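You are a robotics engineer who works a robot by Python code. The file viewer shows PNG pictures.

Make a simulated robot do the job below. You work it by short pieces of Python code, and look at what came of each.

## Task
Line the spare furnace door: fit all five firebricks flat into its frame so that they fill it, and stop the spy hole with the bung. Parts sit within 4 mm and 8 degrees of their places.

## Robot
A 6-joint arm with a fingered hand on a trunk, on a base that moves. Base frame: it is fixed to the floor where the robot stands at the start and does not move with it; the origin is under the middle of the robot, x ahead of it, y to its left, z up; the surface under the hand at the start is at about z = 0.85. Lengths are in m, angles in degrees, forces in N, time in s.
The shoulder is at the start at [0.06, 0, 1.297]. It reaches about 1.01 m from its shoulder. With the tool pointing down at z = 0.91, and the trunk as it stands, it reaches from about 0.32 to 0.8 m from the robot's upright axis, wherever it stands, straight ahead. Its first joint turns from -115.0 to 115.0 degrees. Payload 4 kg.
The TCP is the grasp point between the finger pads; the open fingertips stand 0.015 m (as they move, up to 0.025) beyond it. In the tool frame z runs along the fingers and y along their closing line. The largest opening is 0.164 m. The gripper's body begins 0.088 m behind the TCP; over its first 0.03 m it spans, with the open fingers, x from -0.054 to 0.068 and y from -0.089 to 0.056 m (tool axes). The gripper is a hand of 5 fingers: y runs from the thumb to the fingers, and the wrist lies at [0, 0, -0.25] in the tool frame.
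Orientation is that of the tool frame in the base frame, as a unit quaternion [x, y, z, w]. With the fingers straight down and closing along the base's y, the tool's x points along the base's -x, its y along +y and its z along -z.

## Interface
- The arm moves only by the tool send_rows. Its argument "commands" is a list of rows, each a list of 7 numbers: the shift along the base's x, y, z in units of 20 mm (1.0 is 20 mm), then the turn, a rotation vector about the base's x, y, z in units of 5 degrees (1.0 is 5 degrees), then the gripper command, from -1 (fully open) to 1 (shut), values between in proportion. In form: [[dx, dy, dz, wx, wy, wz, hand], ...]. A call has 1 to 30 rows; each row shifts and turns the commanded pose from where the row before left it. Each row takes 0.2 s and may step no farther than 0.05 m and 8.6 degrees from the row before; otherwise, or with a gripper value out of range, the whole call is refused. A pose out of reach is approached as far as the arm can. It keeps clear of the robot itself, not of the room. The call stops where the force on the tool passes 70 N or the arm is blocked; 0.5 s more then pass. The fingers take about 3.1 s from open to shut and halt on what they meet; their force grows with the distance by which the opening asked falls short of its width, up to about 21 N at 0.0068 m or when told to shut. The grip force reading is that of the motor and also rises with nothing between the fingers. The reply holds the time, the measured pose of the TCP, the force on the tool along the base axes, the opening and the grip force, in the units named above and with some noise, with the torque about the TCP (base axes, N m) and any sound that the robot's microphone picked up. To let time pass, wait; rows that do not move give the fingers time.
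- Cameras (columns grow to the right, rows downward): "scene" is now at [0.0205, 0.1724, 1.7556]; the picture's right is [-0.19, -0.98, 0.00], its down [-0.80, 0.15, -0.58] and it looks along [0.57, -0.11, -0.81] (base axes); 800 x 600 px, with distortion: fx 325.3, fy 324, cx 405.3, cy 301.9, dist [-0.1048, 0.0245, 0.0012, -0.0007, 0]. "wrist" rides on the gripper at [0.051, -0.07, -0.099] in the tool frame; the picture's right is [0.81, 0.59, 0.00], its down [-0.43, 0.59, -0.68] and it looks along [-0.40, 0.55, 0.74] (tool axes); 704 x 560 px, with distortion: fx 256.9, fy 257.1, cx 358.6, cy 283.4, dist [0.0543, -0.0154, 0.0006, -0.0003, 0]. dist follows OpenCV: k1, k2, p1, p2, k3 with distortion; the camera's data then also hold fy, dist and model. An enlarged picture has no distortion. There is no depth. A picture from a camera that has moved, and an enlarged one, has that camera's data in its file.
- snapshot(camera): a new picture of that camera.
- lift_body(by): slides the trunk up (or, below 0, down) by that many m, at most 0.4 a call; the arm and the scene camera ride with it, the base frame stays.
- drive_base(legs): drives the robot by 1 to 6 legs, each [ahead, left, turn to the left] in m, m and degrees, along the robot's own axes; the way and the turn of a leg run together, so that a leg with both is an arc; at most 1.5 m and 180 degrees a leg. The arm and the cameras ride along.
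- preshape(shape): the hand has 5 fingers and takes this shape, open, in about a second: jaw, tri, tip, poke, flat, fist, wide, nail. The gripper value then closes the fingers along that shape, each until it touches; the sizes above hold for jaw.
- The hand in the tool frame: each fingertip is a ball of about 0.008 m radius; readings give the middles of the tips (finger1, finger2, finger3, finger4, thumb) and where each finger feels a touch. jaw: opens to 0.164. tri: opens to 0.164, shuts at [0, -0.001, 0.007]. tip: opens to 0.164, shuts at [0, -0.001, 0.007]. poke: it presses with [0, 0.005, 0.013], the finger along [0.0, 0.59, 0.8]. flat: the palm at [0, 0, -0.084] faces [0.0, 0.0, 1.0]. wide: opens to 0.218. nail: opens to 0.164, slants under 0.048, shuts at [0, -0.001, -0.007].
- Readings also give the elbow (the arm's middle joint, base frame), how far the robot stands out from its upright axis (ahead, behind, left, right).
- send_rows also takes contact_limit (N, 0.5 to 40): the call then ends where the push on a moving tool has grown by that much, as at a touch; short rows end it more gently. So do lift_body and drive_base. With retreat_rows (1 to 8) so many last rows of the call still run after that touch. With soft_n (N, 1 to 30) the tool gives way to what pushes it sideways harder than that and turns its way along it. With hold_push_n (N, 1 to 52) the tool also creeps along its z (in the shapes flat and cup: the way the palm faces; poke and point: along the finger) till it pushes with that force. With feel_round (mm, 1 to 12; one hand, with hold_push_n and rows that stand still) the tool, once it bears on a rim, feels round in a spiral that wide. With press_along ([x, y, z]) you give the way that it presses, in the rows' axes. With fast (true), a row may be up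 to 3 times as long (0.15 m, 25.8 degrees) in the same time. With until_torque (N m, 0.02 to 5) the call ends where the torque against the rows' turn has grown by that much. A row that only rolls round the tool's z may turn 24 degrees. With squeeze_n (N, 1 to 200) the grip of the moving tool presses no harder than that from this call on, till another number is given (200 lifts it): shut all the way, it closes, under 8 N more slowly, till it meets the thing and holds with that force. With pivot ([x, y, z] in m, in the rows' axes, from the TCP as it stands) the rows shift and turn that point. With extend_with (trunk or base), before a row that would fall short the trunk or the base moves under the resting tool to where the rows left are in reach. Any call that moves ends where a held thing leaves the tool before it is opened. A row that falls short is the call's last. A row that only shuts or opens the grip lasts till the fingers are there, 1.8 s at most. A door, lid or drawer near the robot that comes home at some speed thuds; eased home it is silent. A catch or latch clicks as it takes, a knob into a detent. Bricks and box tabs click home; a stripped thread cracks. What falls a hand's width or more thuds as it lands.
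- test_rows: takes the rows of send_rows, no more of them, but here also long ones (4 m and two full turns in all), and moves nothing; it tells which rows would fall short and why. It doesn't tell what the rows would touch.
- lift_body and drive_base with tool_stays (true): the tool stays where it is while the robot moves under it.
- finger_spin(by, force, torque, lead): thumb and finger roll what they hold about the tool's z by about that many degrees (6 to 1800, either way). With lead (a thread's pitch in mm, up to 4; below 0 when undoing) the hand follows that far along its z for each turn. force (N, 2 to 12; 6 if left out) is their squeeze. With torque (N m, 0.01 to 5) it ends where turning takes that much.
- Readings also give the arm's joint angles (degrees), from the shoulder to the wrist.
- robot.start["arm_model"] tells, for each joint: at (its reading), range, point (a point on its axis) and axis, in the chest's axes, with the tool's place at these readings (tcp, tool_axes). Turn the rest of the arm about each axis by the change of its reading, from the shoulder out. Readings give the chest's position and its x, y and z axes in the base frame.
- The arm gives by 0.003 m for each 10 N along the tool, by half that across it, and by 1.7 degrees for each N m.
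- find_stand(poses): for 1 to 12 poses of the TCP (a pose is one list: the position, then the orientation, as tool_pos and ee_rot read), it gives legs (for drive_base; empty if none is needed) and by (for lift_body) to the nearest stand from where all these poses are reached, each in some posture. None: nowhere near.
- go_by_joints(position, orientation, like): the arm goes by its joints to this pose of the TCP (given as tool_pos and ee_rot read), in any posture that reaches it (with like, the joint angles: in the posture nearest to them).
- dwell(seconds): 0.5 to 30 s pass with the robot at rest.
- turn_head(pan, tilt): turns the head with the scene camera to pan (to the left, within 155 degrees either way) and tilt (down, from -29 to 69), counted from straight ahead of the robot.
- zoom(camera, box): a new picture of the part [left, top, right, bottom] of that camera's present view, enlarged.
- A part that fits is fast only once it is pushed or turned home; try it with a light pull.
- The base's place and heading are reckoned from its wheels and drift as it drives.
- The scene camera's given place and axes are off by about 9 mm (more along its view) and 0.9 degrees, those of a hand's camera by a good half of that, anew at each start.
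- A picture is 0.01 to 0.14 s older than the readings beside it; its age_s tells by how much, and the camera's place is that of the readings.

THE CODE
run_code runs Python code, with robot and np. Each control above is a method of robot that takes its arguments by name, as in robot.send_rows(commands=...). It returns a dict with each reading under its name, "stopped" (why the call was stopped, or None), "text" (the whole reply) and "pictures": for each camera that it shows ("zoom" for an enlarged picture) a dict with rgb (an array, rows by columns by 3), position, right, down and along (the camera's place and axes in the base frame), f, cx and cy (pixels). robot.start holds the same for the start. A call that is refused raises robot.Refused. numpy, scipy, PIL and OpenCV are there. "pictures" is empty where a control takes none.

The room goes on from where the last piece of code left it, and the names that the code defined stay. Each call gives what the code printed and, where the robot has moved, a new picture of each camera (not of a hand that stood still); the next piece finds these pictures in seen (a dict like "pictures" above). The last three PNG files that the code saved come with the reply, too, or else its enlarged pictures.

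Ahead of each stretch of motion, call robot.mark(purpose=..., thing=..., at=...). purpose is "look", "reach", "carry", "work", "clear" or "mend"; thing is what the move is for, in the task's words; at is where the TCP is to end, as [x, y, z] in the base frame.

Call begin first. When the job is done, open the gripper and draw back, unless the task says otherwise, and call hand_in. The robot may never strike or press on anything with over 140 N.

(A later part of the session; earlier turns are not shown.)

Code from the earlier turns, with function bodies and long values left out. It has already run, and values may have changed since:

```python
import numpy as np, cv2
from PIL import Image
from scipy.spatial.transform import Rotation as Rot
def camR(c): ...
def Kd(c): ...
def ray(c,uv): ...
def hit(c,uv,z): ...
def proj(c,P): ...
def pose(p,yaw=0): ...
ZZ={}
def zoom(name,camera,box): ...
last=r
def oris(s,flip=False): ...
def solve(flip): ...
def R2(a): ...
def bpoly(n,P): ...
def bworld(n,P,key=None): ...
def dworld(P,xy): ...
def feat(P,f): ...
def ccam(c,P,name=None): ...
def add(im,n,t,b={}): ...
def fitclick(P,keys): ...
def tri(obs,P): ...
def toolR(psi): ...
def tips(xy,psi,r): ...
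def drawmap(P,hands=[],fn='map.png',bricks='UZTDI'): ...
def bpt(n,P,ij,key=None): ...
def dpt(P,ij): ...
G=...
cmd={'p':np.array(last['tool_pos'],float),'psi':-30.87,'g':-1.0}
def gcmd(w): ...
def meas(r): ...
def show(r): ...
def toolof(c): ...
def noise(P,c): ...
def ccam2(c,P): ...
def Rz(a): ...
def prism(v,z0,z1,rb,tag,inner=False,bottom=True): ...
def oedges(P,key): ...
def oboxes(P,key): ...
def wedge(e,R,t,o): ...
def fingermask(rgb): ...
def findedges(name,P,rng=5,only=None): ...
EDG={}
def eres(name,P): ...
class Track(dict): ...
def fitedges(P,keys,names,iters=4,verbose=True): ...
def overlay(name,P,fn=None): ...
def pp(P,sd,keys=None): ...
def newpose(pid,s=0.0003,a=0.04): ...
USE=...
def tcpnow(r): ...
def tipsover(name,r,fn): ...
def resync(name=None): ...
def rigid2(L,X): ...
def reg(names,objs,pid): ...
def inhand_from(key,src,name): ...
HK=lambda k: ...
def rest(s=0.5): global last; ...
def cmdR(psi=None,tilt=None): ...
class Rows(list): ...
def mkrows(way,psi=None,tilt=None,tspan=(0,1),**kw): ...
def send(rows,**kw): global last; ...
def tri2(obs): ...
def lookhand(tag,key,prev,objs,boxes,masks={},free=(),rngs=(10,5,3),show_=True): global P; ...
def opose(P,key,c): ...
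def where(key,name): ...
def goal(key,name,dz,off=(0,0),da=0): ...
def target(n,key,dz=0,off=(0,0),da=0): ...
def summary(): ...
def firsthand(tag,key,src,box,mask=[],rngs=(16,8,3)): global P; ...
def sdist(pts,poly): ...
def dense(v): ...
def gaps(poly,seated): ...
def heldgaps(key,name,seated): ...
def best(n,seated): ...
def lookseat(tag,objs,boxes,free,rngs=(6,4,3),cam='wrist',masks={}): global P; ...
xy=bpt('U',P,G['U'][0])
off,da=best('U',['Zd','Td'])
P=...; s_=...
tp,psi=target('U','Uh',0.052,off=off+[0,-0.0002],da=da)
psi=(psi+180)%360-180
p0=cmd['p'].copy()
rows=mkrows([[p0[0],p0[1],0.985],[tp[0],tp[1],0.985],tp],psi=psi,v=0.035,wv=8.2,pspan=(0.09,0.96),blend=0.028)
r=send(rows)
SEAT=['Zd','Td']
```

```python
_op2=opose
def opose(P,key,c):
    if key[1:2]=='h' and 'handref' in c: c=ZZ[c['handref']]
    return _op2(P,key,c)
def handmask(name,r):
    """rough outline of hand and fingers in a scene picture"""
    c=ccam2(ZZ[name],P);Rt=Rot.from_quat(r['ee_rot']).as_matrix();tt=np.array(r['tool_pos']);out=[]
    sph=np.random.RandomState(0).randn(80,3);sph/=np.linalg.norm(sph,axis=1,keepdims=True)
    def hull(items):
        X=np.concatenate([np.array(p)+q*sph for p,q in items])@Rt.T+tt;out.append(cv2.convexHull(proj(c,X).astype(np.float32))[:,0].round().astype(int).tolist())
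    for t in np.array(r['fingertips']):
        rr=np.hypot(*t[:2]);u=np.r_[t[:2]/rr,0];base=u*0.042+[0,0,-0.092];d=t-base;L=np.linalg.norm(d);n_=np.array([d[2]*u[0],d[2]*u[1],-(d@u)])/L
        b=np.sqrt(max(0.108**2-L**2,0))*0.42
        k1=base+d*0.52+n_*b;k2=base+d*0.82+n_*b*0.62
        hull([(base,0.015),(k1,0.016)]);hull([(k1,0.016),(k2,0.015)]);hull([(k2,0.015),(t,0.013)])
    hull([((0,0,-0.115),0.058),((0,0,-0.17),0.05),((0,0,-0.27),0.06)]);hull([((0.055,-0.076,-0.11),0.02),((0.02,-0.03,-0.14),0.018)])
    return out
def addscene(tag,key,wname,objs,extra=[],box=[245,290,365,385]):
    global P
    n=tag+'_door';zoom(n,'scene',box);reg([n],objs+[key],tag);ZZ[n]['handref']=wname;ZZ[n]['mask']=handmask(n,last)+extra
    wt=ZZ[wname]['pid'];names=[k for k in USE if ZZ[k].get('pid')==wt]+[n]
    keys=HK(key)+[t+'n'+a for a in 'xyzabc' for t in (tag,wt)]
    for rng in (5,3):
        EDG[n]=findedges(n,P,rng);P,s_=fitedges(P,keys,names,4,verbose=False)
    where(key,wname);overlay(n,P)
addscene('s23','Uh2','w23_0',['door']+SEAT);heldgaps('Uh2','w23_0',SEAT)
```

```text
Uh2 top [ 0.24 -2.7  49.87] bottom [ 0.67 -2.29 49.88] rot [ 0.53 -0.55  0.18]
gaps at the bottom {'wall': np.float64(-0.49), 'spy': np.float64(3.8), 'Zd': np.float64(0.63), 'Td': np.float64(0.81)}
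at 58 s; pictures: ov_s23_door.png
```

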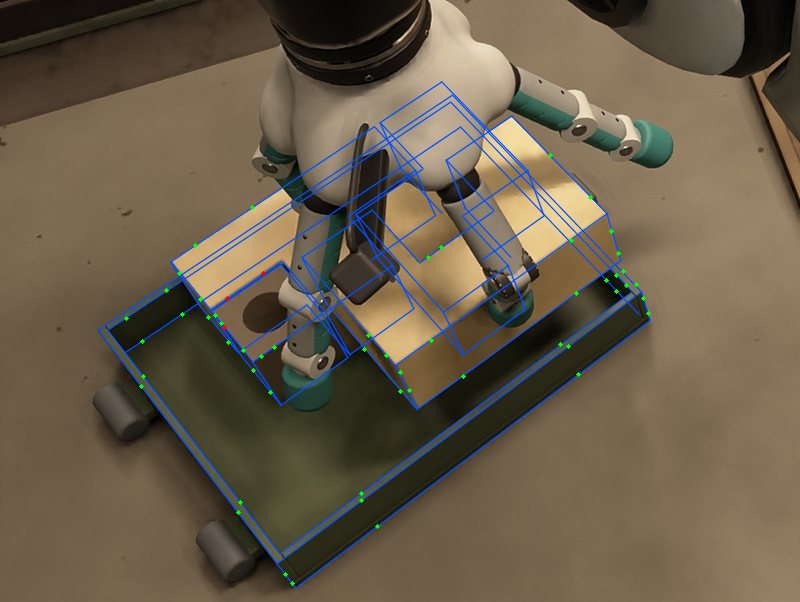

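```python
tp,psi,tl=goal('Uh2','w23_0',0.0275,off=(-0.0001,-0.0009),da=0.05);print(tp,psi,tl)
rows=mkrows([tp+[0,0,0.021],tp],psi=psi,tilt=tl,v=0.004,pspan=(0,0.25),tspan=(0,0.25),blend=0.0012)
r=send(rows,contact_limit=4)
N=lookhand('w24','Uh3','Uh2',['door']+SEAT,[[150,10,570,400]],{},rngs=(8,5,3))
addscene('s24','Uh3','w24_0',['door']+SEAT);heldgaps('Uh3','w24_0',SEAT)
```

```text
[0.7785 0.1761 0.9301] -88.29795528507846 [-0.5474 -0.5301  0.    ]
t 60.2 stop None pos [0.7801 0.1762 0.9291] err mm [ 1.6  0.1 -1. ] psi -88.22 cmd -88.3 tilt [-0.65 -0.01] F [-0.1, -0.1, -2.8] M [0.01, -0.03, 0.0] w 0.0814 gf 20.9
n 46 median |r| 0.55 >3: 10
n 44 median |r| 0.38 >3: 4
n 44 median |r| 0.48 >3: 2
Uh3x=-1.6±0.1  Uh3y=-8.9±0.1  Uh3z=0.1±0.2  Uh3a=89.97±0.11  Uh3u=0.38±0.20  Uh3v=-0.10±0.18  w24nx=0.3±0.2  w24ny=0.2±0.3  w24nz=-0.4±0.2  w24na=0.01±0.08  w24nb=0.01±0.08  w24nc=0.03±0.07
Uh3 top [ 0.3  -0.38 28.61] bottom [ 0.14 -0.48 28.61] rot [-0.13  0.21  0.04]
Uh3 top [ 0.2  -0.46 28.56] bottom [ 0.12 -0.48 28.56] rot [-0.02  0.1   0.11]
gaps at the bottom {'wall': np.float64(1.37), 'spy': np.float64(2.38), 'Zd': np.float64(0.41), 'Td': np.float64(1.26)}
at 60 s; pictures: scene, wrist, ov_w24_0.png, ov_s24_door.png
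```

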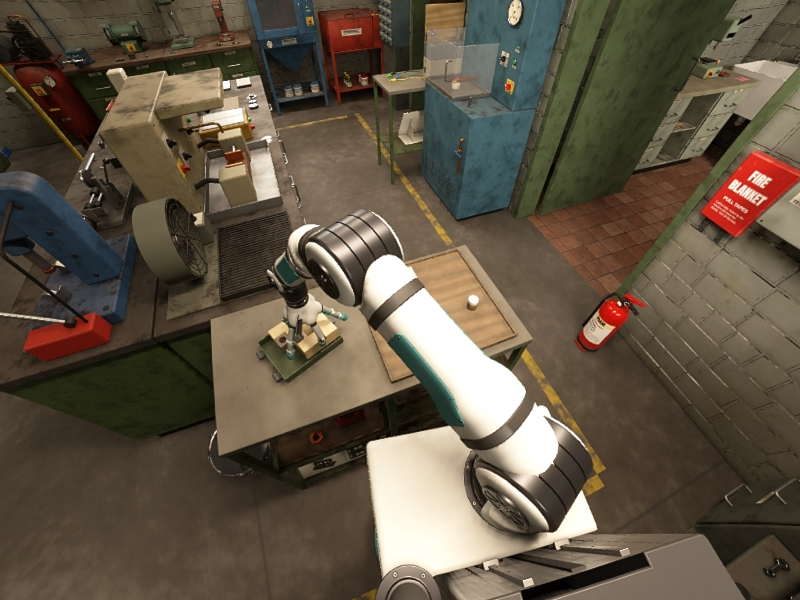

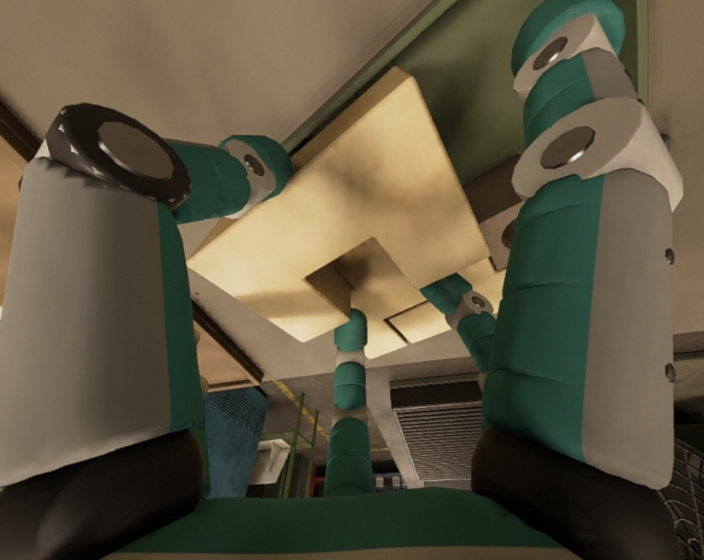

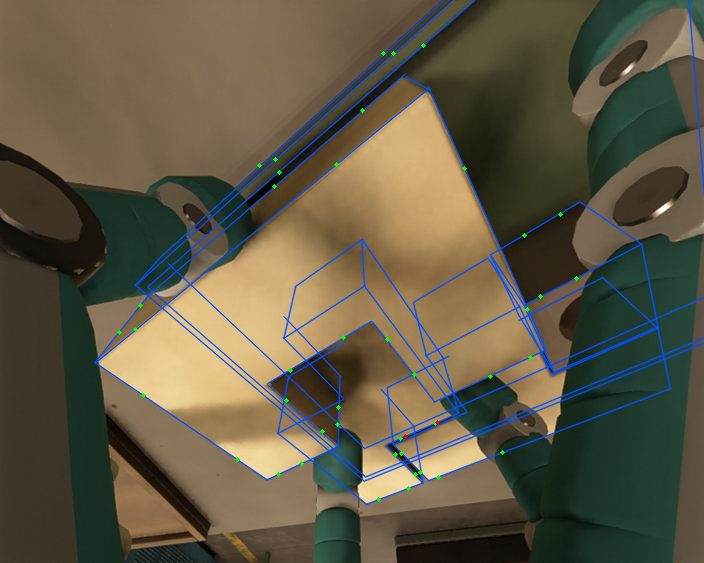

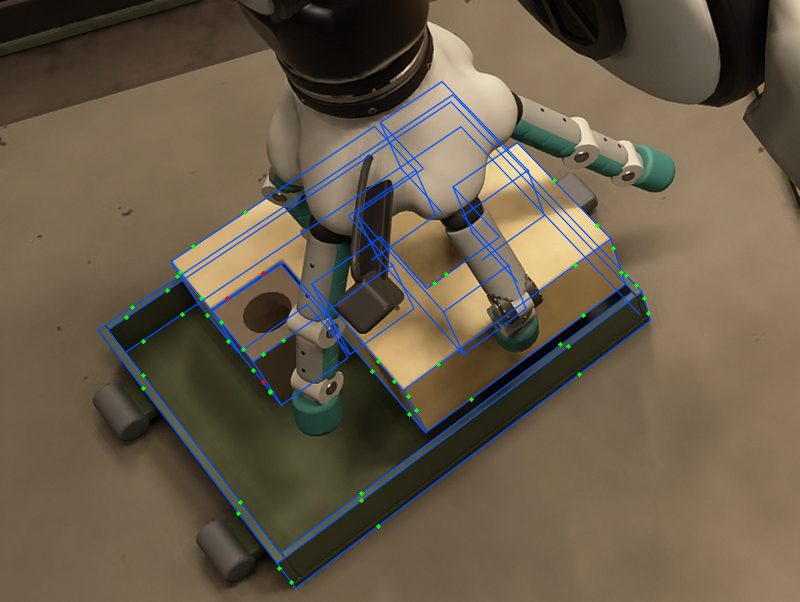

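```python
tp,psi,tl=goal('Uh3','w24_0',0.016,off=(0.0001,-0.0006),da=0.05)
r=send(mkrows([tp],v=0.004),contact_limit=4);print(r.get('touch'))
N=lookhand('w25','Uh4','Uh3',['door']+SEAT,[[150,10,570,400]],{},rngs=(8,5,3),show_=False)
addscene('s25','Uh4','w25_0',['door']+SEAT);heldgaps('Uh4','w25_0',SEAT)
```

```text
t 61.5 stop None pos [0.7792 0.177  0.9174] err mm [ 0.8  1.1 -0.1] psi -88.22 cmd -88.3 tilt [-0.49 -0.01] F [0.0, -0.4, -0.9] M [-0.05, -0.11, -0.01] w 0.0812 gf 21.2
[None, [0.0286, 0.0306, 0.0061], [-0.0271, 0.032, 0.0081], None, [-0.0002, -0.0472, 0.0072]]
n 46 median |r| 0.84 >3: 7
n 46 median |r| 0.65 >3: 3
n 42 median |r| 0.49 >3: 2
Uh4x=-1.5±0.1  Uh4y=-8.9±0.1  Uh4z=0.1±0.2  Uh4a=90.06±0.15  Uh4u=0.40±0.25  Uh4v=-0.03±0.22  w25nx=-0.1±0.2  w25ny=-0.8±0.3  w25nz=-0.3±0.2  w25na=-0.00±0.08  w25nb=0.03±0.08  w25nc=0.00±0.07
Uh4 top [-0.18 -0.38 16.15] bottom [-0.3  -0.48 16.15] rot [-0.12  0.16  0.18]
Uh4 top [-0.24 -0.52 16.15] bottom [-0.33 -0.53 16.15] rot [-0.    0.11  0.28]
gaps at the bottom {'wall': np.float64(1.07), 'spy': np.float64(2.75), 'Zd': np.float64(0.35), 'Td': np.float64(1.89)}
at 61 s; pictures: scene, wrist, ov_s25_door.png
```

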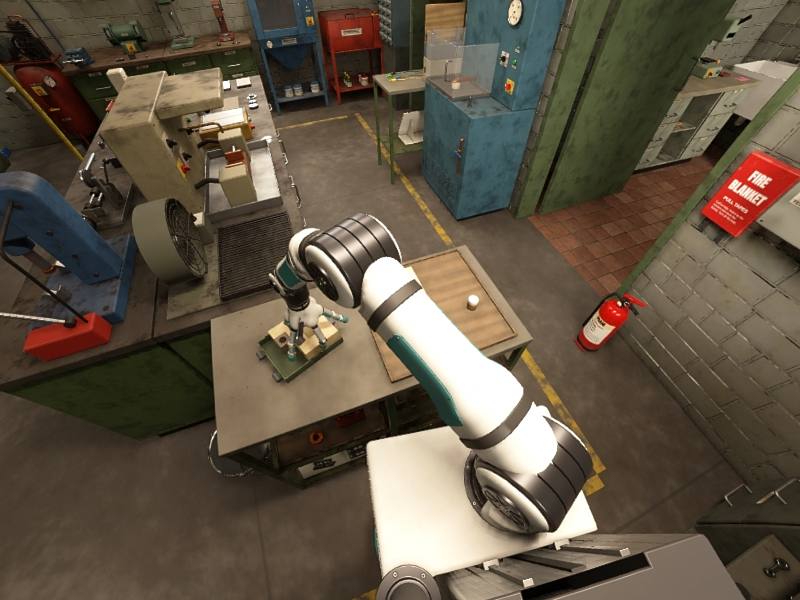

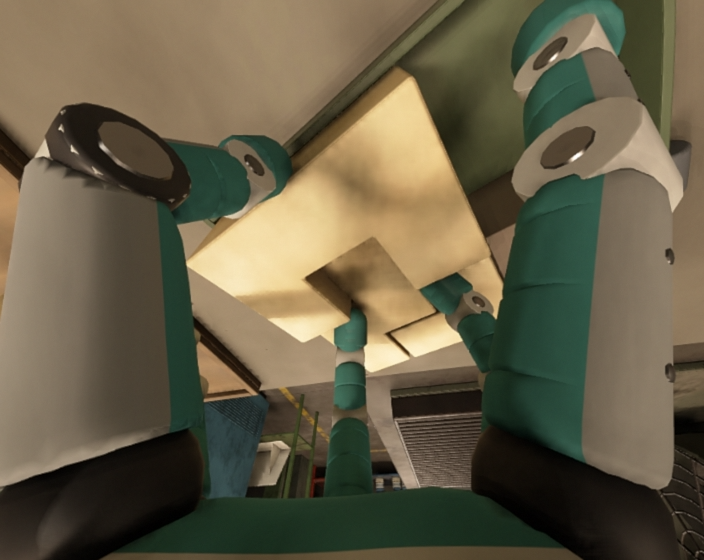

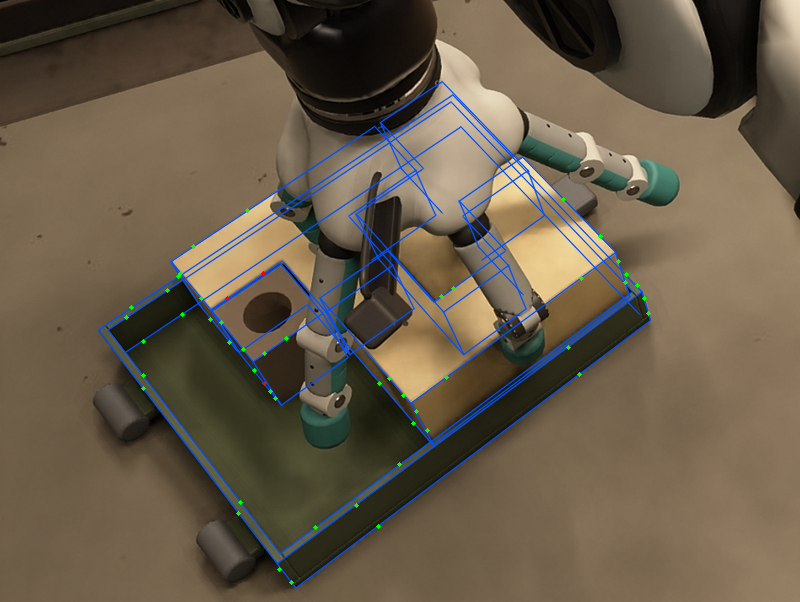

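```python
robot.mark(purpose='clear',thing='U-shaped firebrick',at=[float(cmd['p'][0]),float(cmd['p'][1]),0.97])
R_,t_=opose(P,'Uh4',ZZ['w25_0']);P['Udx'],P['Udy']=t_[:2];P['Uda']=np.degrees(np.arctan2(R_[1,0],R_[0,0]))
r=send([[0,0,0.04,0,0,0,gcmd(0.088)],[0,0,0,0,0,0,gcmd(0.096)]]);print(r['fingertips'],r.get('touch'))
SEAT=['Zd','Td','Ud']
lookseat('w26',['door']+SEAT,[[150,10,570,400]],['Ud'])
```

```text
t 63.2 stop None pos [0.779  0.1773 0.9179] err mm [ 0.6  1.4 -0.4] psi -88.22 cmd -88.3 tilt [-0.57 -0.09] F [-0.3, -0.4, 0.9] M [-0.03, -0.03, 0.0] w 0.0956 gf 0.0
[[0.1117, -0.0368, -0.01], [0.033, 0.0453, 0.0055], [-0.033, 0.0447, 0.0079], [-0.1099, -0.0358, -0.0081], [0.0004, -0.0562, 0.0063]] None
Ud top [ 1.25 -0.8   0.  ] bottom [ 1.25 -0.8  -0.  ] rot [0.   0.   0.71]
at 63 s; pictures: scene, wrist, ov_w26_0.png
```

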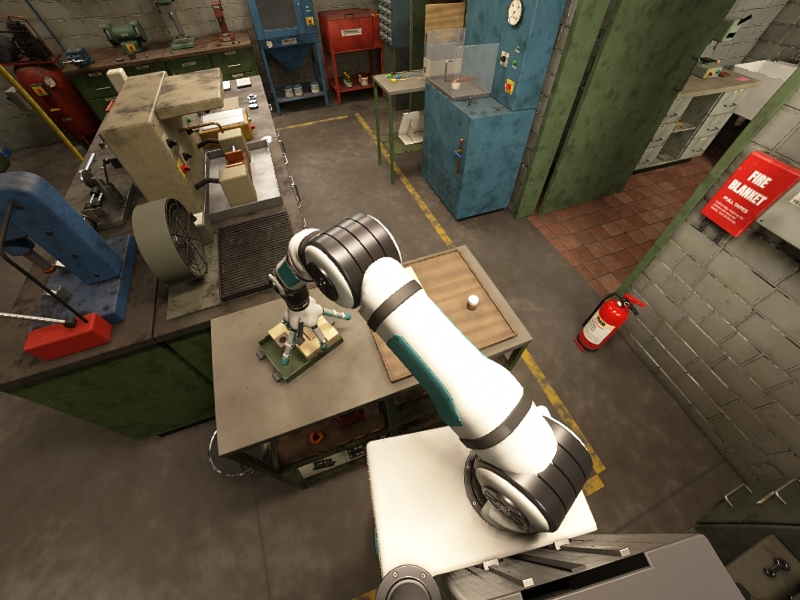

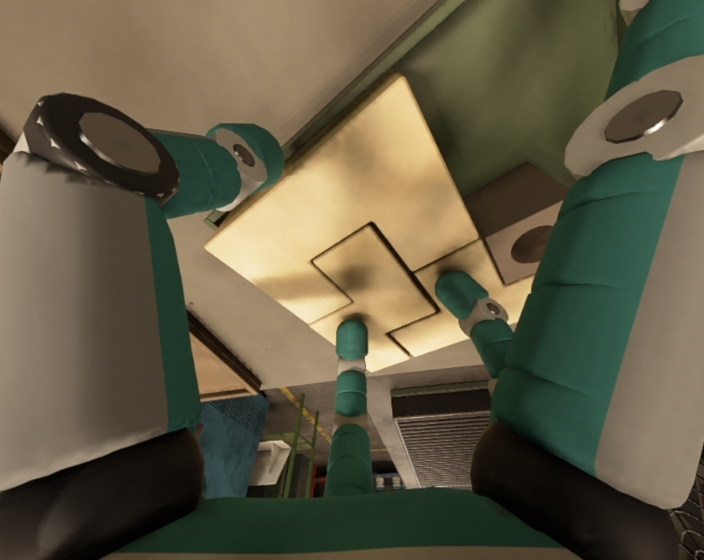

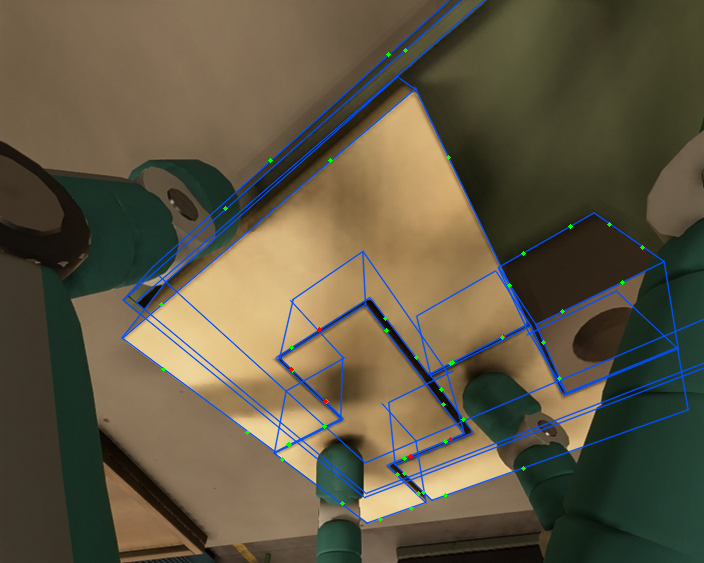

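```python
G['I']=((2,4.565),-90,0.041)
xy=bpt('I',P,G['I'][0]);psi=P['Ia'];print(xy,psi)
p0=cmd['p'].copy()
rows=mkrows([[p0[0],p0[1],0.97],[xy[0],xy[1],0.97],[xy[0],xy[1],0.927]],psi=psi,tilt=[0,0,0],w=0.066,v=0.045,wv=8.3,pspan=(0.1,0.9),gspan=(0.15,0.7),tspan=(0.15,0.7),blend=0.03)
print(len(rows),robot.test_rows(commands=list(rows))['text'].split('\n')[0])
robot.mark(purpose='reach',thing='long straight firebrick',at=[float(xy[0]),float(xy[1]),0.903])
r=send(rows);print(r['joint angles'],r['fingertips'])
zoom('w27_0','wrist',[170,20,570,420]);zoom('s27_door','scene',[245,290,365,385]);zoom('s27_T','scene',[370,240,500,340])
OB=['door']+SEAT+['D','I']
reg(['w27_0'],OB,'w27');reg(['s27_door'],OB,'s27')
overlay('w27_0',P);overlay('s27_door',P);Image.fromarray(ZZ['s27_T']['rgb']).save('s27.png')
```

```text
[ 0.7227 -0.1889] -20.079045851062045
13 every row is in reach
t 66.3 stop None pos [ 0.7232 -0.1896  0.928 ] err mm [ 0.5 -0.7  1. ] psi -20.04 cmd -20.08 tilt [-0.43  0.19] F [0.1, 0.0, -0.2] M [0.0, -0.01, 0.02] w 0.0658 gf 0.1
[-1.1, 62.0, 0.0, 71.1, 0.1, 47.1, -99.9] [[0.1109, -0.0349, -0.0091], [0.0244, 0.0328, 0.0067], [-0.025, 0.0329, 0.0073], [-0.1117, -0.0362, -0.0095], [-0.001, -0.0408, 0.0055]]
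at 66 s; pictures: scene, wrist, ov_w27_0.png, ov_s27_door.png, s27.png
```

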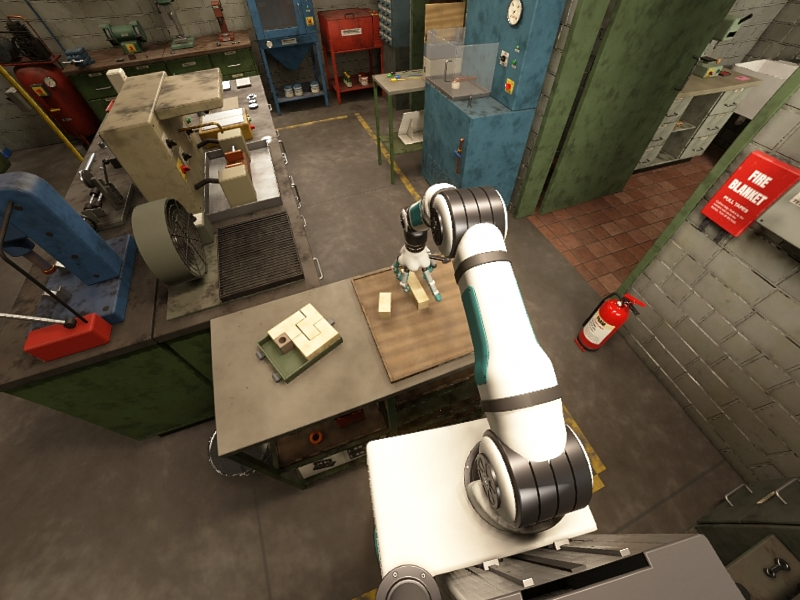

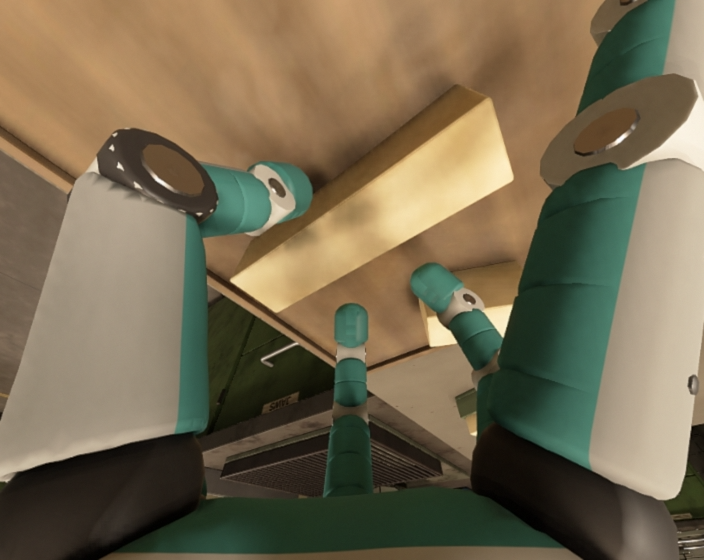

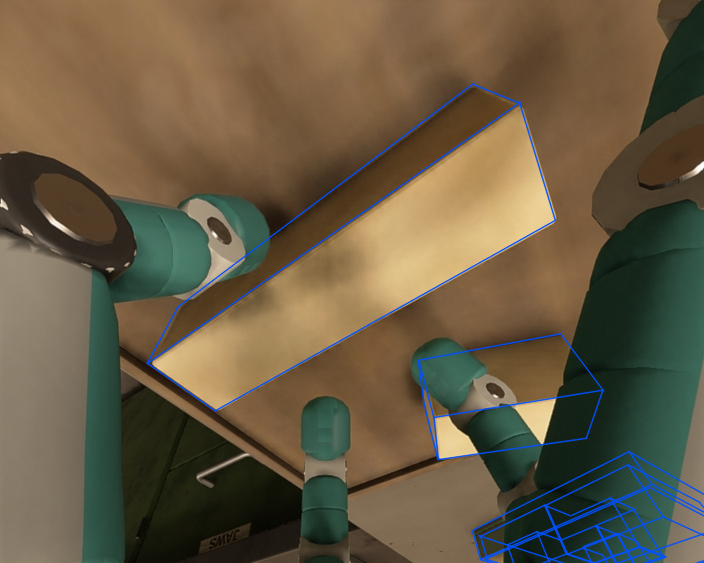

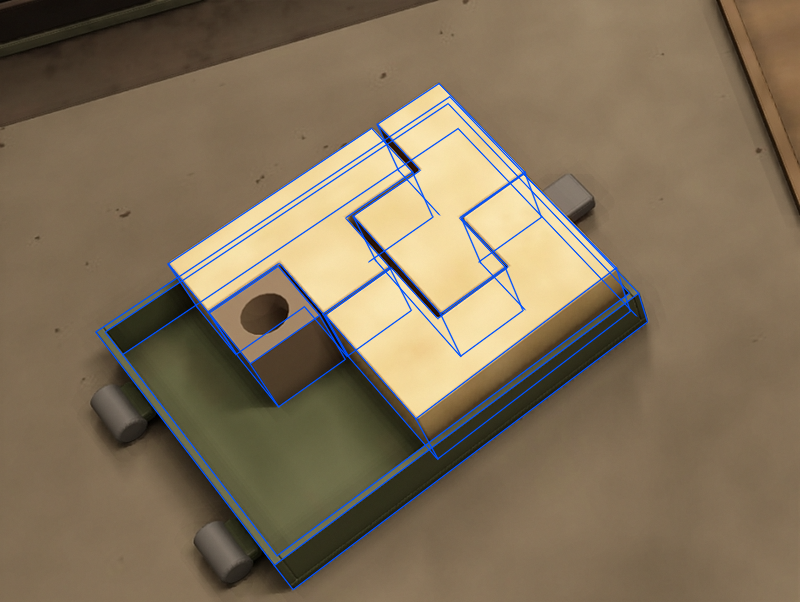

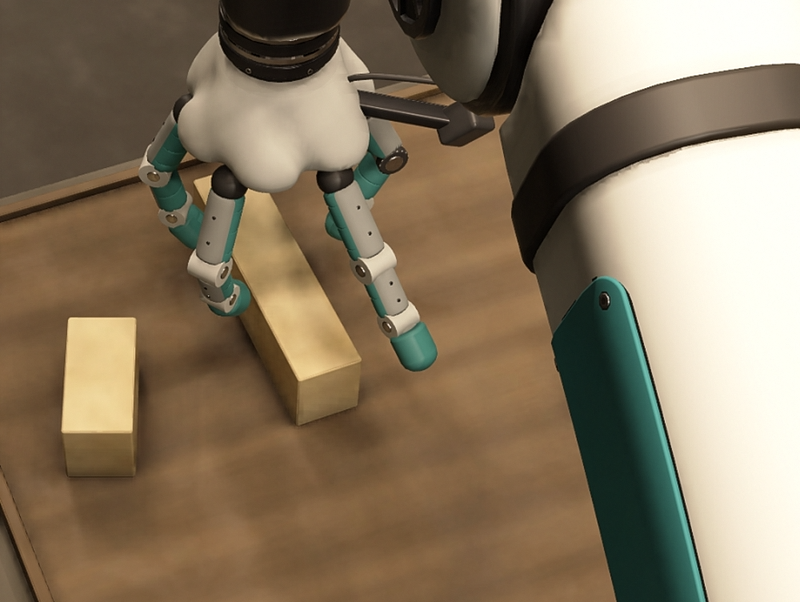

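```python
ZZ['w27_0']['objs']=['I','D']
for n in ('w27_0','s27_door'): EDG[n]=findedges(n,P,4)
keys=['w27n'+a for a in 'xyzabc']+['s27n'+a for a in 'xyzabc']+[k+a for k in ('Ud',) for a in 'xya']
P,_=fitedges(P,keys,['w27_0','s27_door','w26_0'],3);where('Ud','s27_door')
r=send(mkrows([[xy[0],xy[1],0.915],[xy[0],xy[1],0.903]],v=0.008,blend=0.004),contact_limit=6)
if not r['stopped']:
    r=send([[0,0,0,0,0,0,gcmd(0.028)]])
    print(r['fingertips'],r.get('touch'))
    firsthand('w28','Ih','I',[180,40,570,380])
```

```text
n 160 median |r| 0.6 >3: 7
Ud top [ 1.13 -0.78  0.  ] bottom [ 1.13 -0.78 -0.  ] rot [0.   0.   0.74]
t 67.7 stop None pos [ 0.7229 -0.1882  0.9026] err mm [ 0.2  0.7 -0.4] psi -20.04 cmd -20.08 tilt [-0.43  0.19] F [0.5, 0.8, -0.6] M [0.01, 0.02, 0.01] w 0.0658 gf 0.0
t 69.2 stop None pos [ 0.7229 -0.1883  0.9021] err mm [ 0.2  0.6 -0.9] psi -19.92 cmd -20.08 tilt [-0.21  0.15] F [-0.5, -0.3, -0.4] M [0.01, 0.04, -0.03] w 0.0417 gf 21.0
[[0.1, -0.0332, 0.0002], [0.0139, 0.0224, 0.0052], [-0.0142, 0.0218, 0.0056], [-0.1011, -0.0333, -0.0006], [-0.0003, -0.0273, 0.0058]] [None, [0.0138, 0.0169, 0.0061], [-0.0141, 0.0177, 0.0054], None, [-0.0001, -0.0214, 0.005]]
Ihx=0.7±0.2  Ihy=-4.0±0.2  Ihz=-3.4±0.2  Iha=-1.10±0.15  Ihu=0.82±0.36  Ihv=-1.16±0.22
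6 1.0
at 69 s; pictures: scene, wrist, ov_w28_0.png
```

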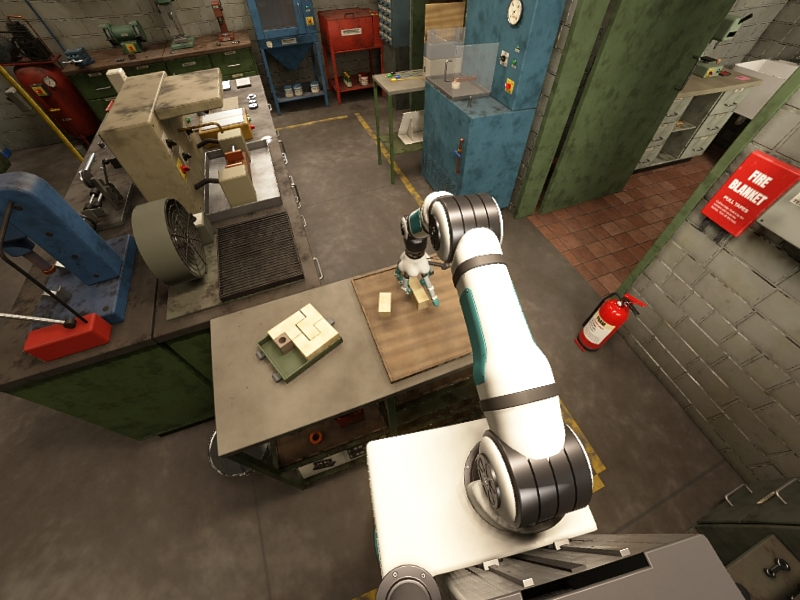

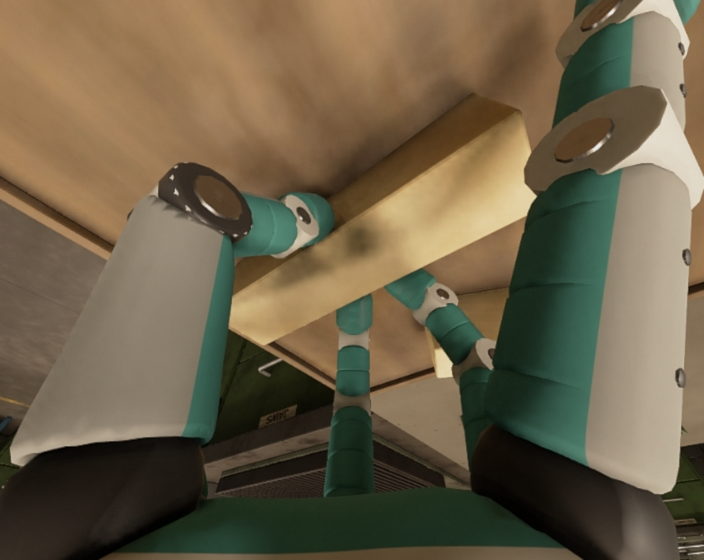

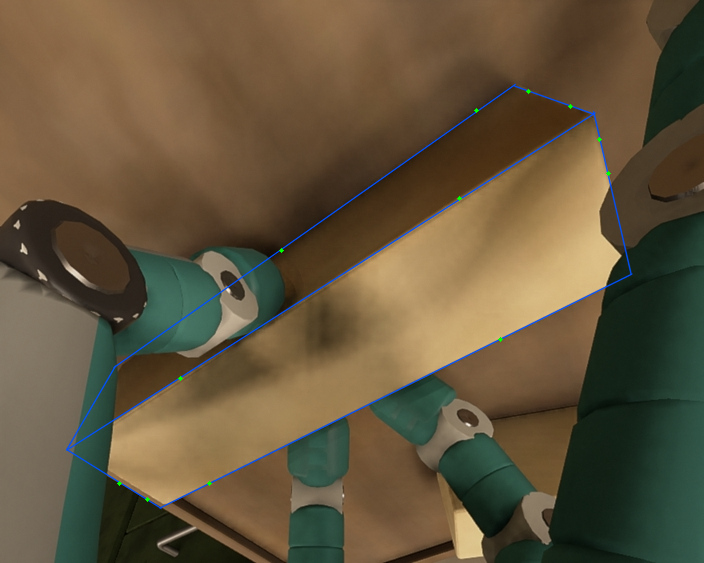

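```python
P['Ihz']=-0.0025;P['Iha']=-0.7;P['Ihu']=0.3;P['Ihv']=-0.3
tp,psi=target('I','Ih',0.053,off=(0,0.0025));print(tp,psi)
p0=cmd['p'].copy()
rows=mkrows([[p0[0],p0[1],0.985],[tp[0],tp[1],0.985],tp],psi=psi,v=0.04,pspan=(0.2,0.85),blend=0.035)
print(len(rows),robot.test_rows(commands=list(rows))['text'].split('\n')[0])
robot.mark(purpose='carry',thing='long straight firebrick',at=[float(tp[0]),float(tp[1]),float(tp[2]-0.036)])
r=send(rows);print(r['fingertips'])
N=lookhand('w29','Ih2','Ih',['door']+SEAT,[[170,10,590,400]],{},rngs=(12,6,3))
addscene('s29','Ih2','w29_0',['door']+SEAT,box=[235,290,355,385]);heldgaps('Ih2','w29_0',SEAT)
```

```text
[0.8081 0.3015 0.9513] 2.4791798093817476
18 every row is in reach
t 73.3 stop None pos [0.808  0.3021 0.9509] err mm [-0.1  0.6 -0.4] psi 2.18 cmd 2.48 tilt [-0.46 -0.12] F [-0.4, 0.2, -2.2] M [0.03, 0.01, 0.02] w 0.0407 gf 20.4
[[0.0953, -0.0302, 0.0029], [0.0153, 0.0207, 0.0058], [-0.015, 0.0212, 0.0057], [-0.0987, -0.0321, 0.0014], [-0.0003, -0.0273, 0.0058]]
n 40 median |r| 2.33 >3: 17
n 36 median |r| 0.39 >3: 8
n 34 median |r| 0.31 >3: 0
Ih2x=-0.1±0.4  Ih2y=-4.8±0.2  Ih2z=-2.2±0.2  Ih2a=-0.26±0.26  Ih2u=0.88±0.38  Ih2v=0.04±0.35  w29nx=1.6±0.3  w29ny=1.2±0.2  w29nz=-0.9±0.2  w29na=0.05±0.08  w29nb=-0.09±0.08  w29nc=0.02±0.08
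Ih2 top [ 2.04  3.05 52.38] bottom [ 1.65  3.71 52.38] rot [0.84 0.49 0.1 ]
Ih2 top [ 1.45  3.32 52.14] bottom [ 1.48  3.55 52.14] rot [ 0.29 -0.04 -0.38]
gaps at the bottom {'wall': np.float64(-2.15), 'spy': np.float64(4.66), 'Zd': np.float64(86.06), 'Td': np.float64(3.91), 'Ud': np.float64(45.27)}
at 73 s; pictures: scene, wrist, ov_w29_0.png, ov_s29_door.png
```

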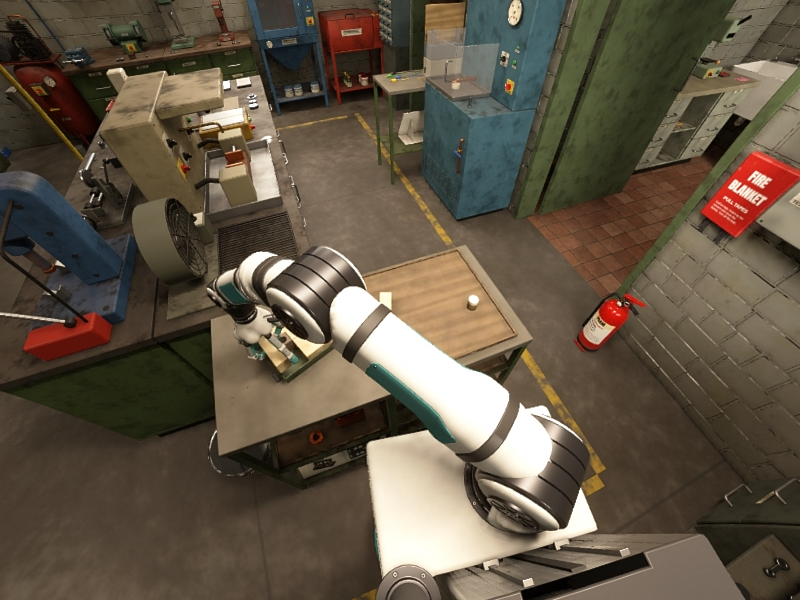

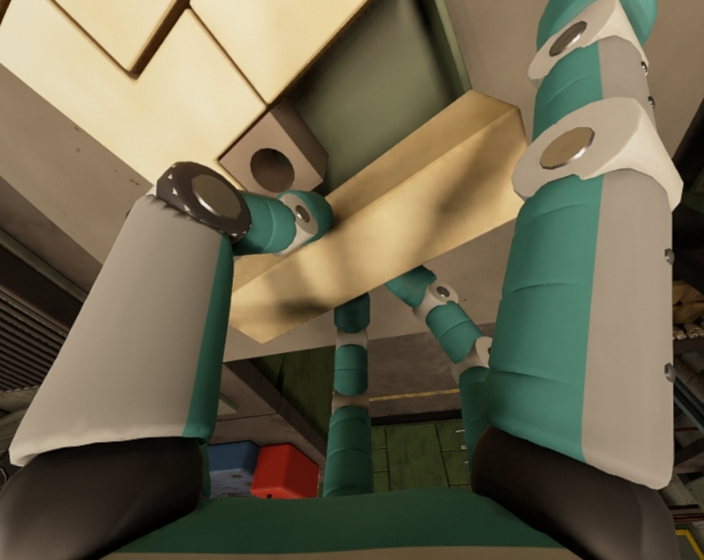

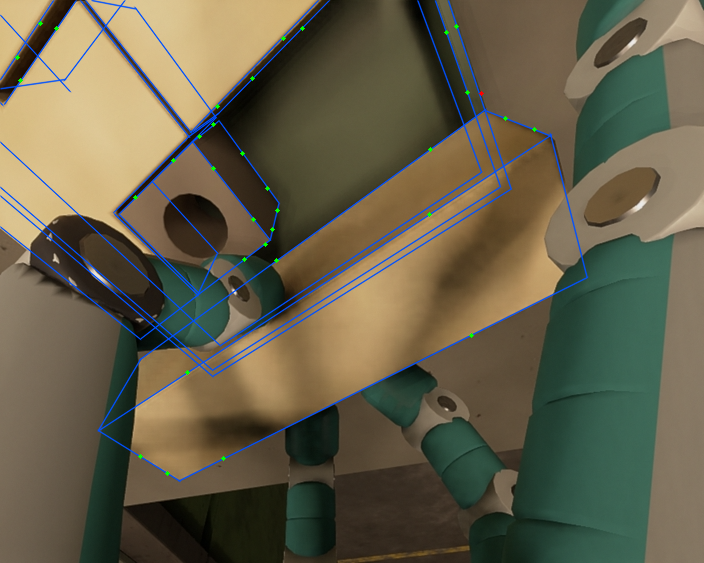

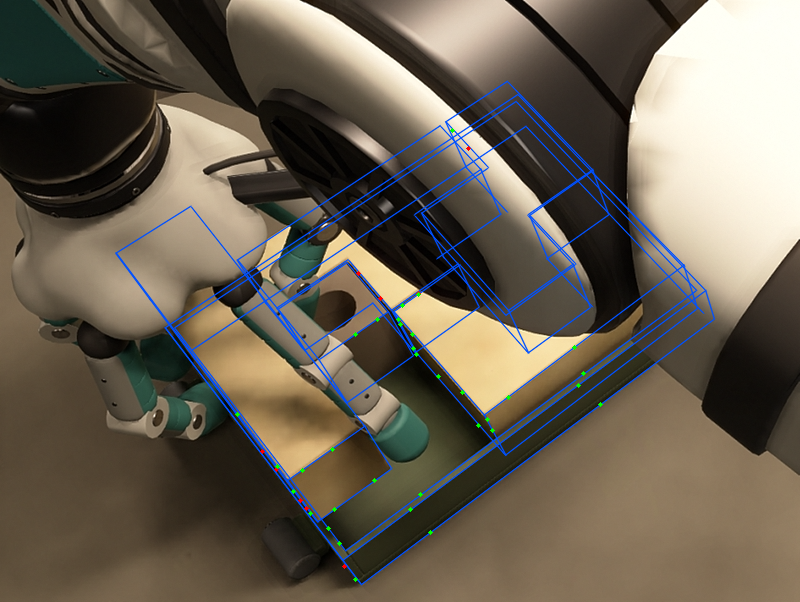

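```python
off,da=best('I',SEAT)
tp,psi,tl=goal('Ih2','w29_0',0.028,off=off+[0,0.0002],da=da);print(tp,psi,tl)
rows=mkrows([tp+[0,0.0012,0.015],tp],psi=psi,tilt=tl,v=0.005,pspan=(0,0.5),tspan=(0,0.5),blend=0.003)
r=send(rows,contact_limit=4)
ELB=[[(215,0),(800,0),(800,470),(700,450),(640,340),(560,345),(430,290),(290,190),(230,80)]]
N=lookhand('w30','Ih3','Ih2',['door']+SEAT,[[170,10,590,400]],{},rngs=(8,5,3))
addscene('s30','Ih3','w30_0',['door']+SEAT,box=[235,290,355,385],extra=ELB);heldgaps('Ih3','w30_0',SEAT)
```

```text
best [-0.25  0.53  0.  ] {'wall': np.float64(1.38), 'spy': np.float64(1.9), 'Zd': np.float64(83.3), 'Td': np.float64(1.41), 'Ud': np.float64(42.25)}
[0.8065 0.2988 0.9271] 2.859696074817276 [-0.2889  0.0449 -0.    ]
t 75.0 stop None pos [0.8095 0.2981 0.9266] err mm [ 3.  -0.7 -0.5] psi 2.64 cmd 2.86 tilt [-0.57 -0.01] F [-1.0, -0.1, -2.2] M [0.03, 0.04, 0.01] w 0.0408 gf 21.3
n 38 median |r| 0.52 >3: 1
n 38 median |r| 0.52 >3: 0
n 36 median |r| 0.56 >3: 0
Ih3x=0.1±0.4  Ih3y=-5.1±0.2  Ih3z=-2.1±0.2  Ih3a=-0.01±0.26  Ih3u=0.95±0.37  Ih3v=-0.01±0.34  w30nx=-0.2±0.2  w30ny=1.0±0.2  w30nz=0.0±0.2  w30na=0.09±0.08  w30nb=-0.06±0.08  w30nc=0.03±0.08
Ih3 top [ 1.3  -0.56 27.91] bottom [ 0.85  0.14 27.92] rot [0.9  0.55 0.89]
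Ih3 top [ 0.69 -0.46 27.61] bottom [ 0.64  0.09 27.61] rot [0.71 0.07 0.57]
gaps at the bottom {'wall': np.float64(0.86), 'spy': np.float64(1.46), 'Zd': np.float64(82.64), 'Td': np.float64(1.56), 'Ud': np.float64(41.8)}
at 75 s; pictures: scene, wrist, ov_w30_0.png, ov_s30_door.png
```

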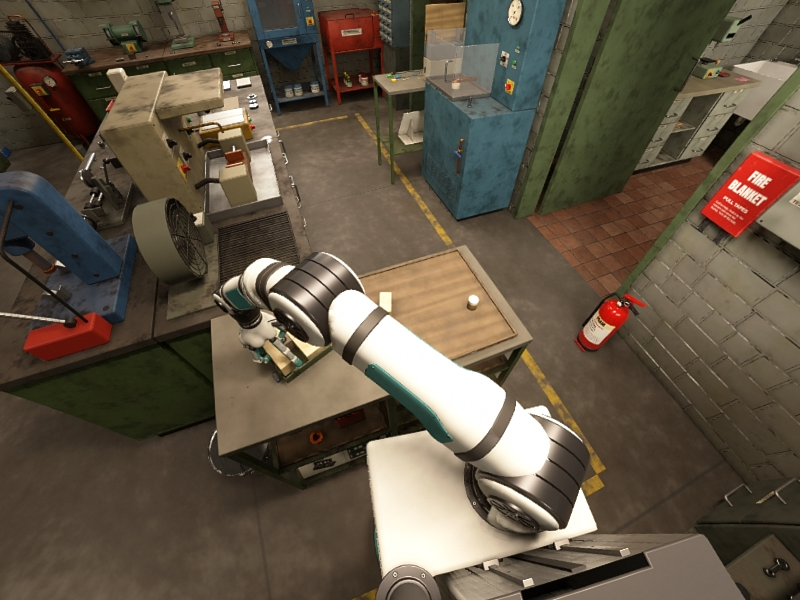

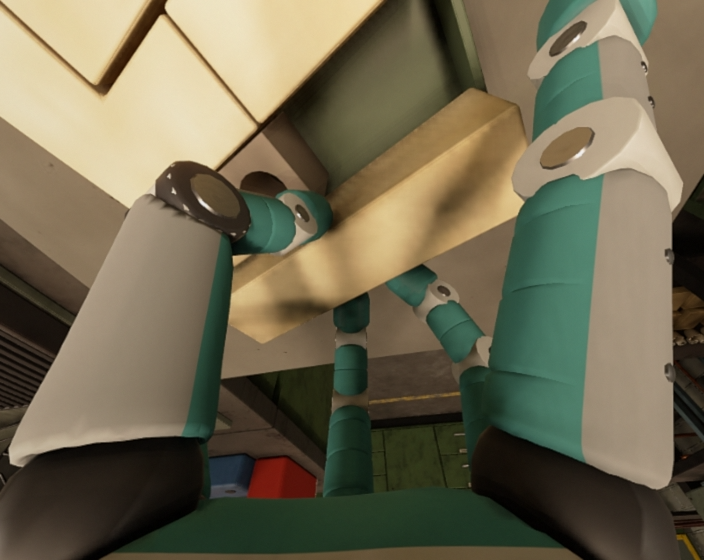

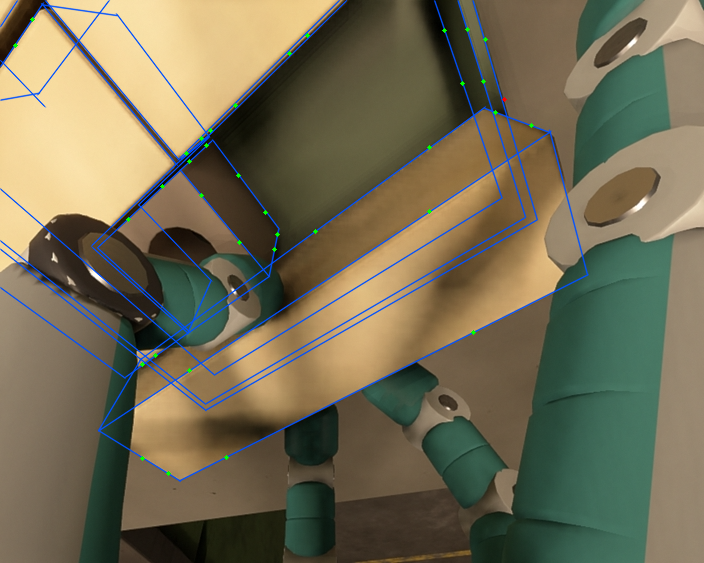

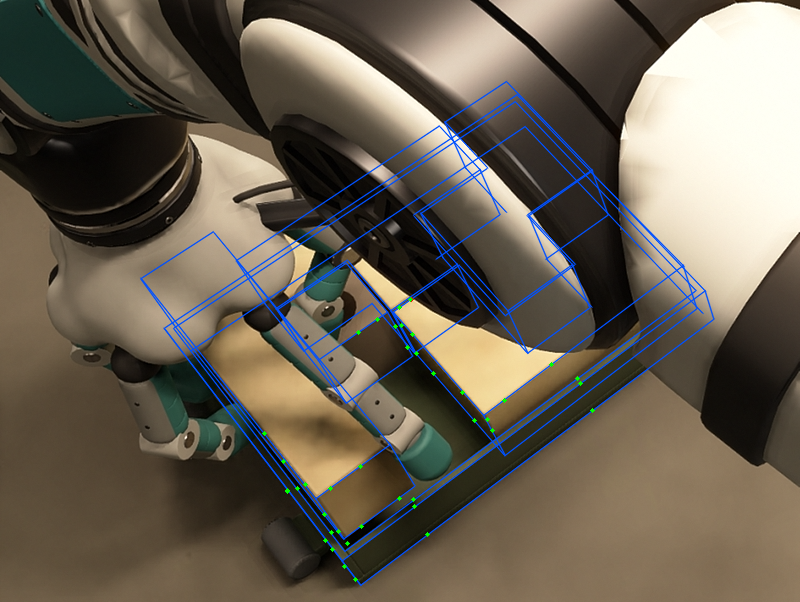

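```python
tp,psi,tl=goal('Ih3','w30_0',0.0172,off=(0,0.0003),da=0.1)
rows=mkrows([tp+[0,0,0.008],tp],psi=psi,tilt=(tl+cmd['tilt'])/2,v=0.003,pspan=(0,0.35),tspan=(0,0.35),blend=0.001)
r=send(rows,contact_limit=4);print(r.get('touch'))
N=lookhand('w31','Ih4','Ih3',['door']+SEAT,[[170,10,590,400]],{},rngs=(8,5,3),show_=False)
addscene('s31','Ih4','w31_0',['door']+SEAT,box=[235,290,355,385],extra=ELB);heldgaps('Ih4','w31_0',SEAT)
```

```text
t 76.4 stop None pos [0.8067 0.2995 0.916 ] err mm [ 0.9 -0.  -0.7] psi 2.06 cmd 2.39 tilt [-0.45 -0.58] F [0.2, 0.0, -1.4] M [-0.03, 0.03, 0.0] w 0.0406 gf 21.0
[None, [0.016, 0.0155, 0.0059], [-0.0153, 0.0151, 0.0053], None, [-0.0003, -0.0232, 0.0067]]
n 28 median |r| 0.29 >3: 2
n 26 median |r| 0.19 >3: 0
n 34 median |r| 0.27 >3: 0
Ih4x=0.1±0.4  Ih4y=-5.1±0.2  Ih4z=-1.9±0.2  Ih4a=-0.20±0.26  Ih4u=0.64±0.38  Ih4v=-0.25±0.35  w31nx=0.9±0.2  w31ny=1.2±0.2  w31nz=0.1±0.3  w31na=0.10±0.08  w31nb=-0.03±0.08  w31nc=0.04±0.08
Ih4 top [-0.03  0.89 17.15] bottom [-0.1   1.09 17.15] rot [0.27 0.08 0.21]
Ih4 top [-0.35  0.99 16.99] bottom [-0.19  1.12 16.99] rot [ 0.17 -0.2   0.01]
gaps at the bottom {'wall': np.float64(0.78), 'spy': np.float64(2.49), 'Zd': np.float64(83.9), 'Td': np.float64(2.02), 'Ud': np.float64(42.84)}
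at 76 s; pictures: scene, wrist, ov_s31_door.png
```

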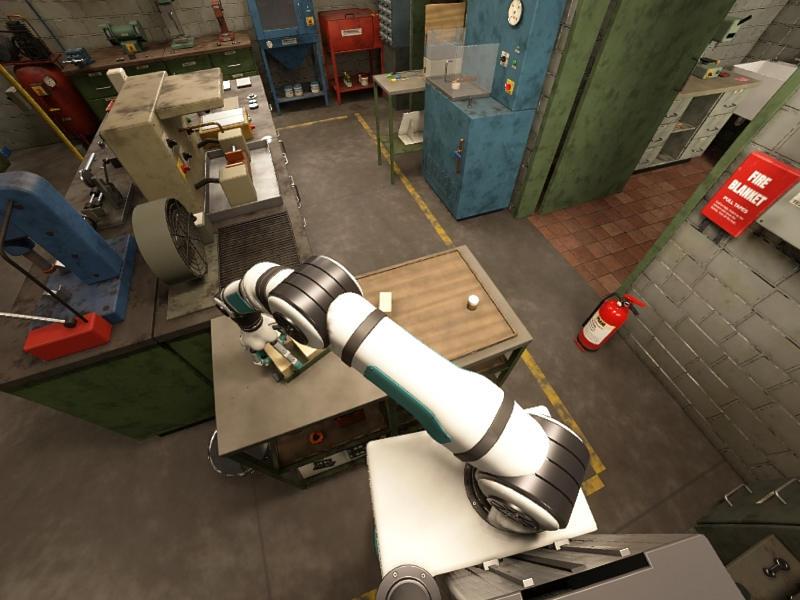

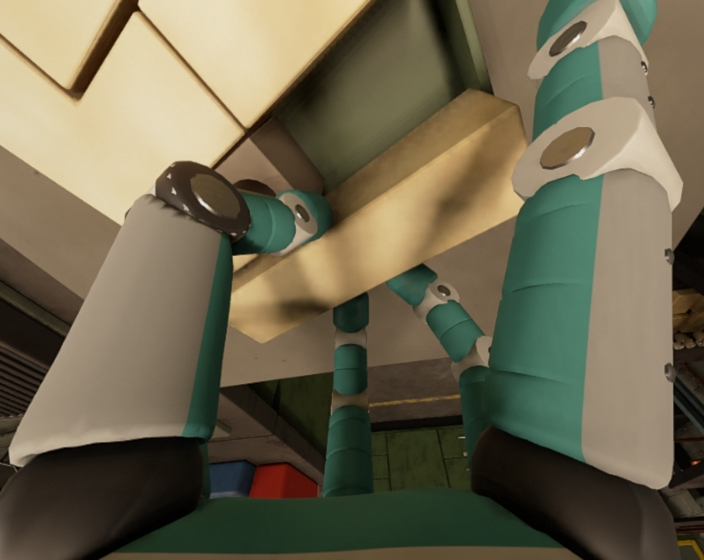

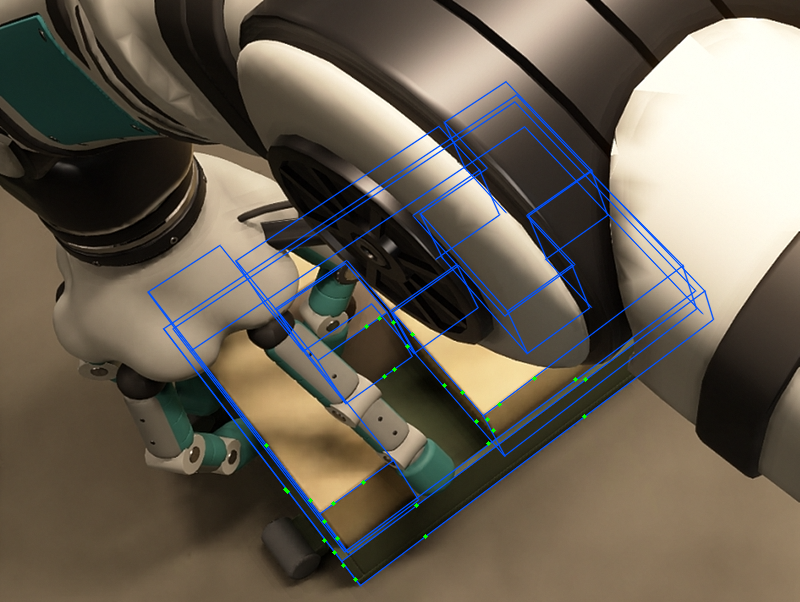

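```python
robot.mark(purpose='clear',thing='long straight firebrick',at=[float(cmd['p'][0]),float(cmd['p'][1]),0.97])
R_,t_=opose(P,'Ih4',ZZ['w31_0']);P['Idx'],P['Idy']=t_[:2];P['Ida']=np.degrees(np.arctan2(R_[1,0],R_[0,0]))
r=send([[0,0,0.03,0,0,0,gcmd(0.056)],[0,0,0,0,0,0,gcmd(0.060)]]);print(r['fingertips'],r.get('touch'))
SEAT=['Zd','Td','Ud','Id']
lookseat('w32',['door']+SEAT,[[170,10,590,400]],['Id'],rngs=(10,5,3))
```

```text
t 78.3 stop None pos [0.8068 0.2998 0.9165] err mm [ 1.   0.3 -0.8] psi 2.18 cmd 2.39 tilt [-0.45 -0.58] F [-0.3, 0.0, -0.1] M [-0.02, -0.01, 0.01] w 0.0601 gf 0.2
[[0.1123, -0.0362, -0.01], [0.0222, 0.0315, 0.0058], [-0.022, 0.0314, 0.0062], [-0.1096, -0.0366, -0.0075], [0.0003, -0.0375, 0.0072]] None
Id top [ 0.4  -0.23  0.  ] bottom [ 0.4  -0.23 -0.  ] rot [ 0.    0.   -0.39]
at 78 s; pictures: scene, wrist, ov_w32_0.png
```

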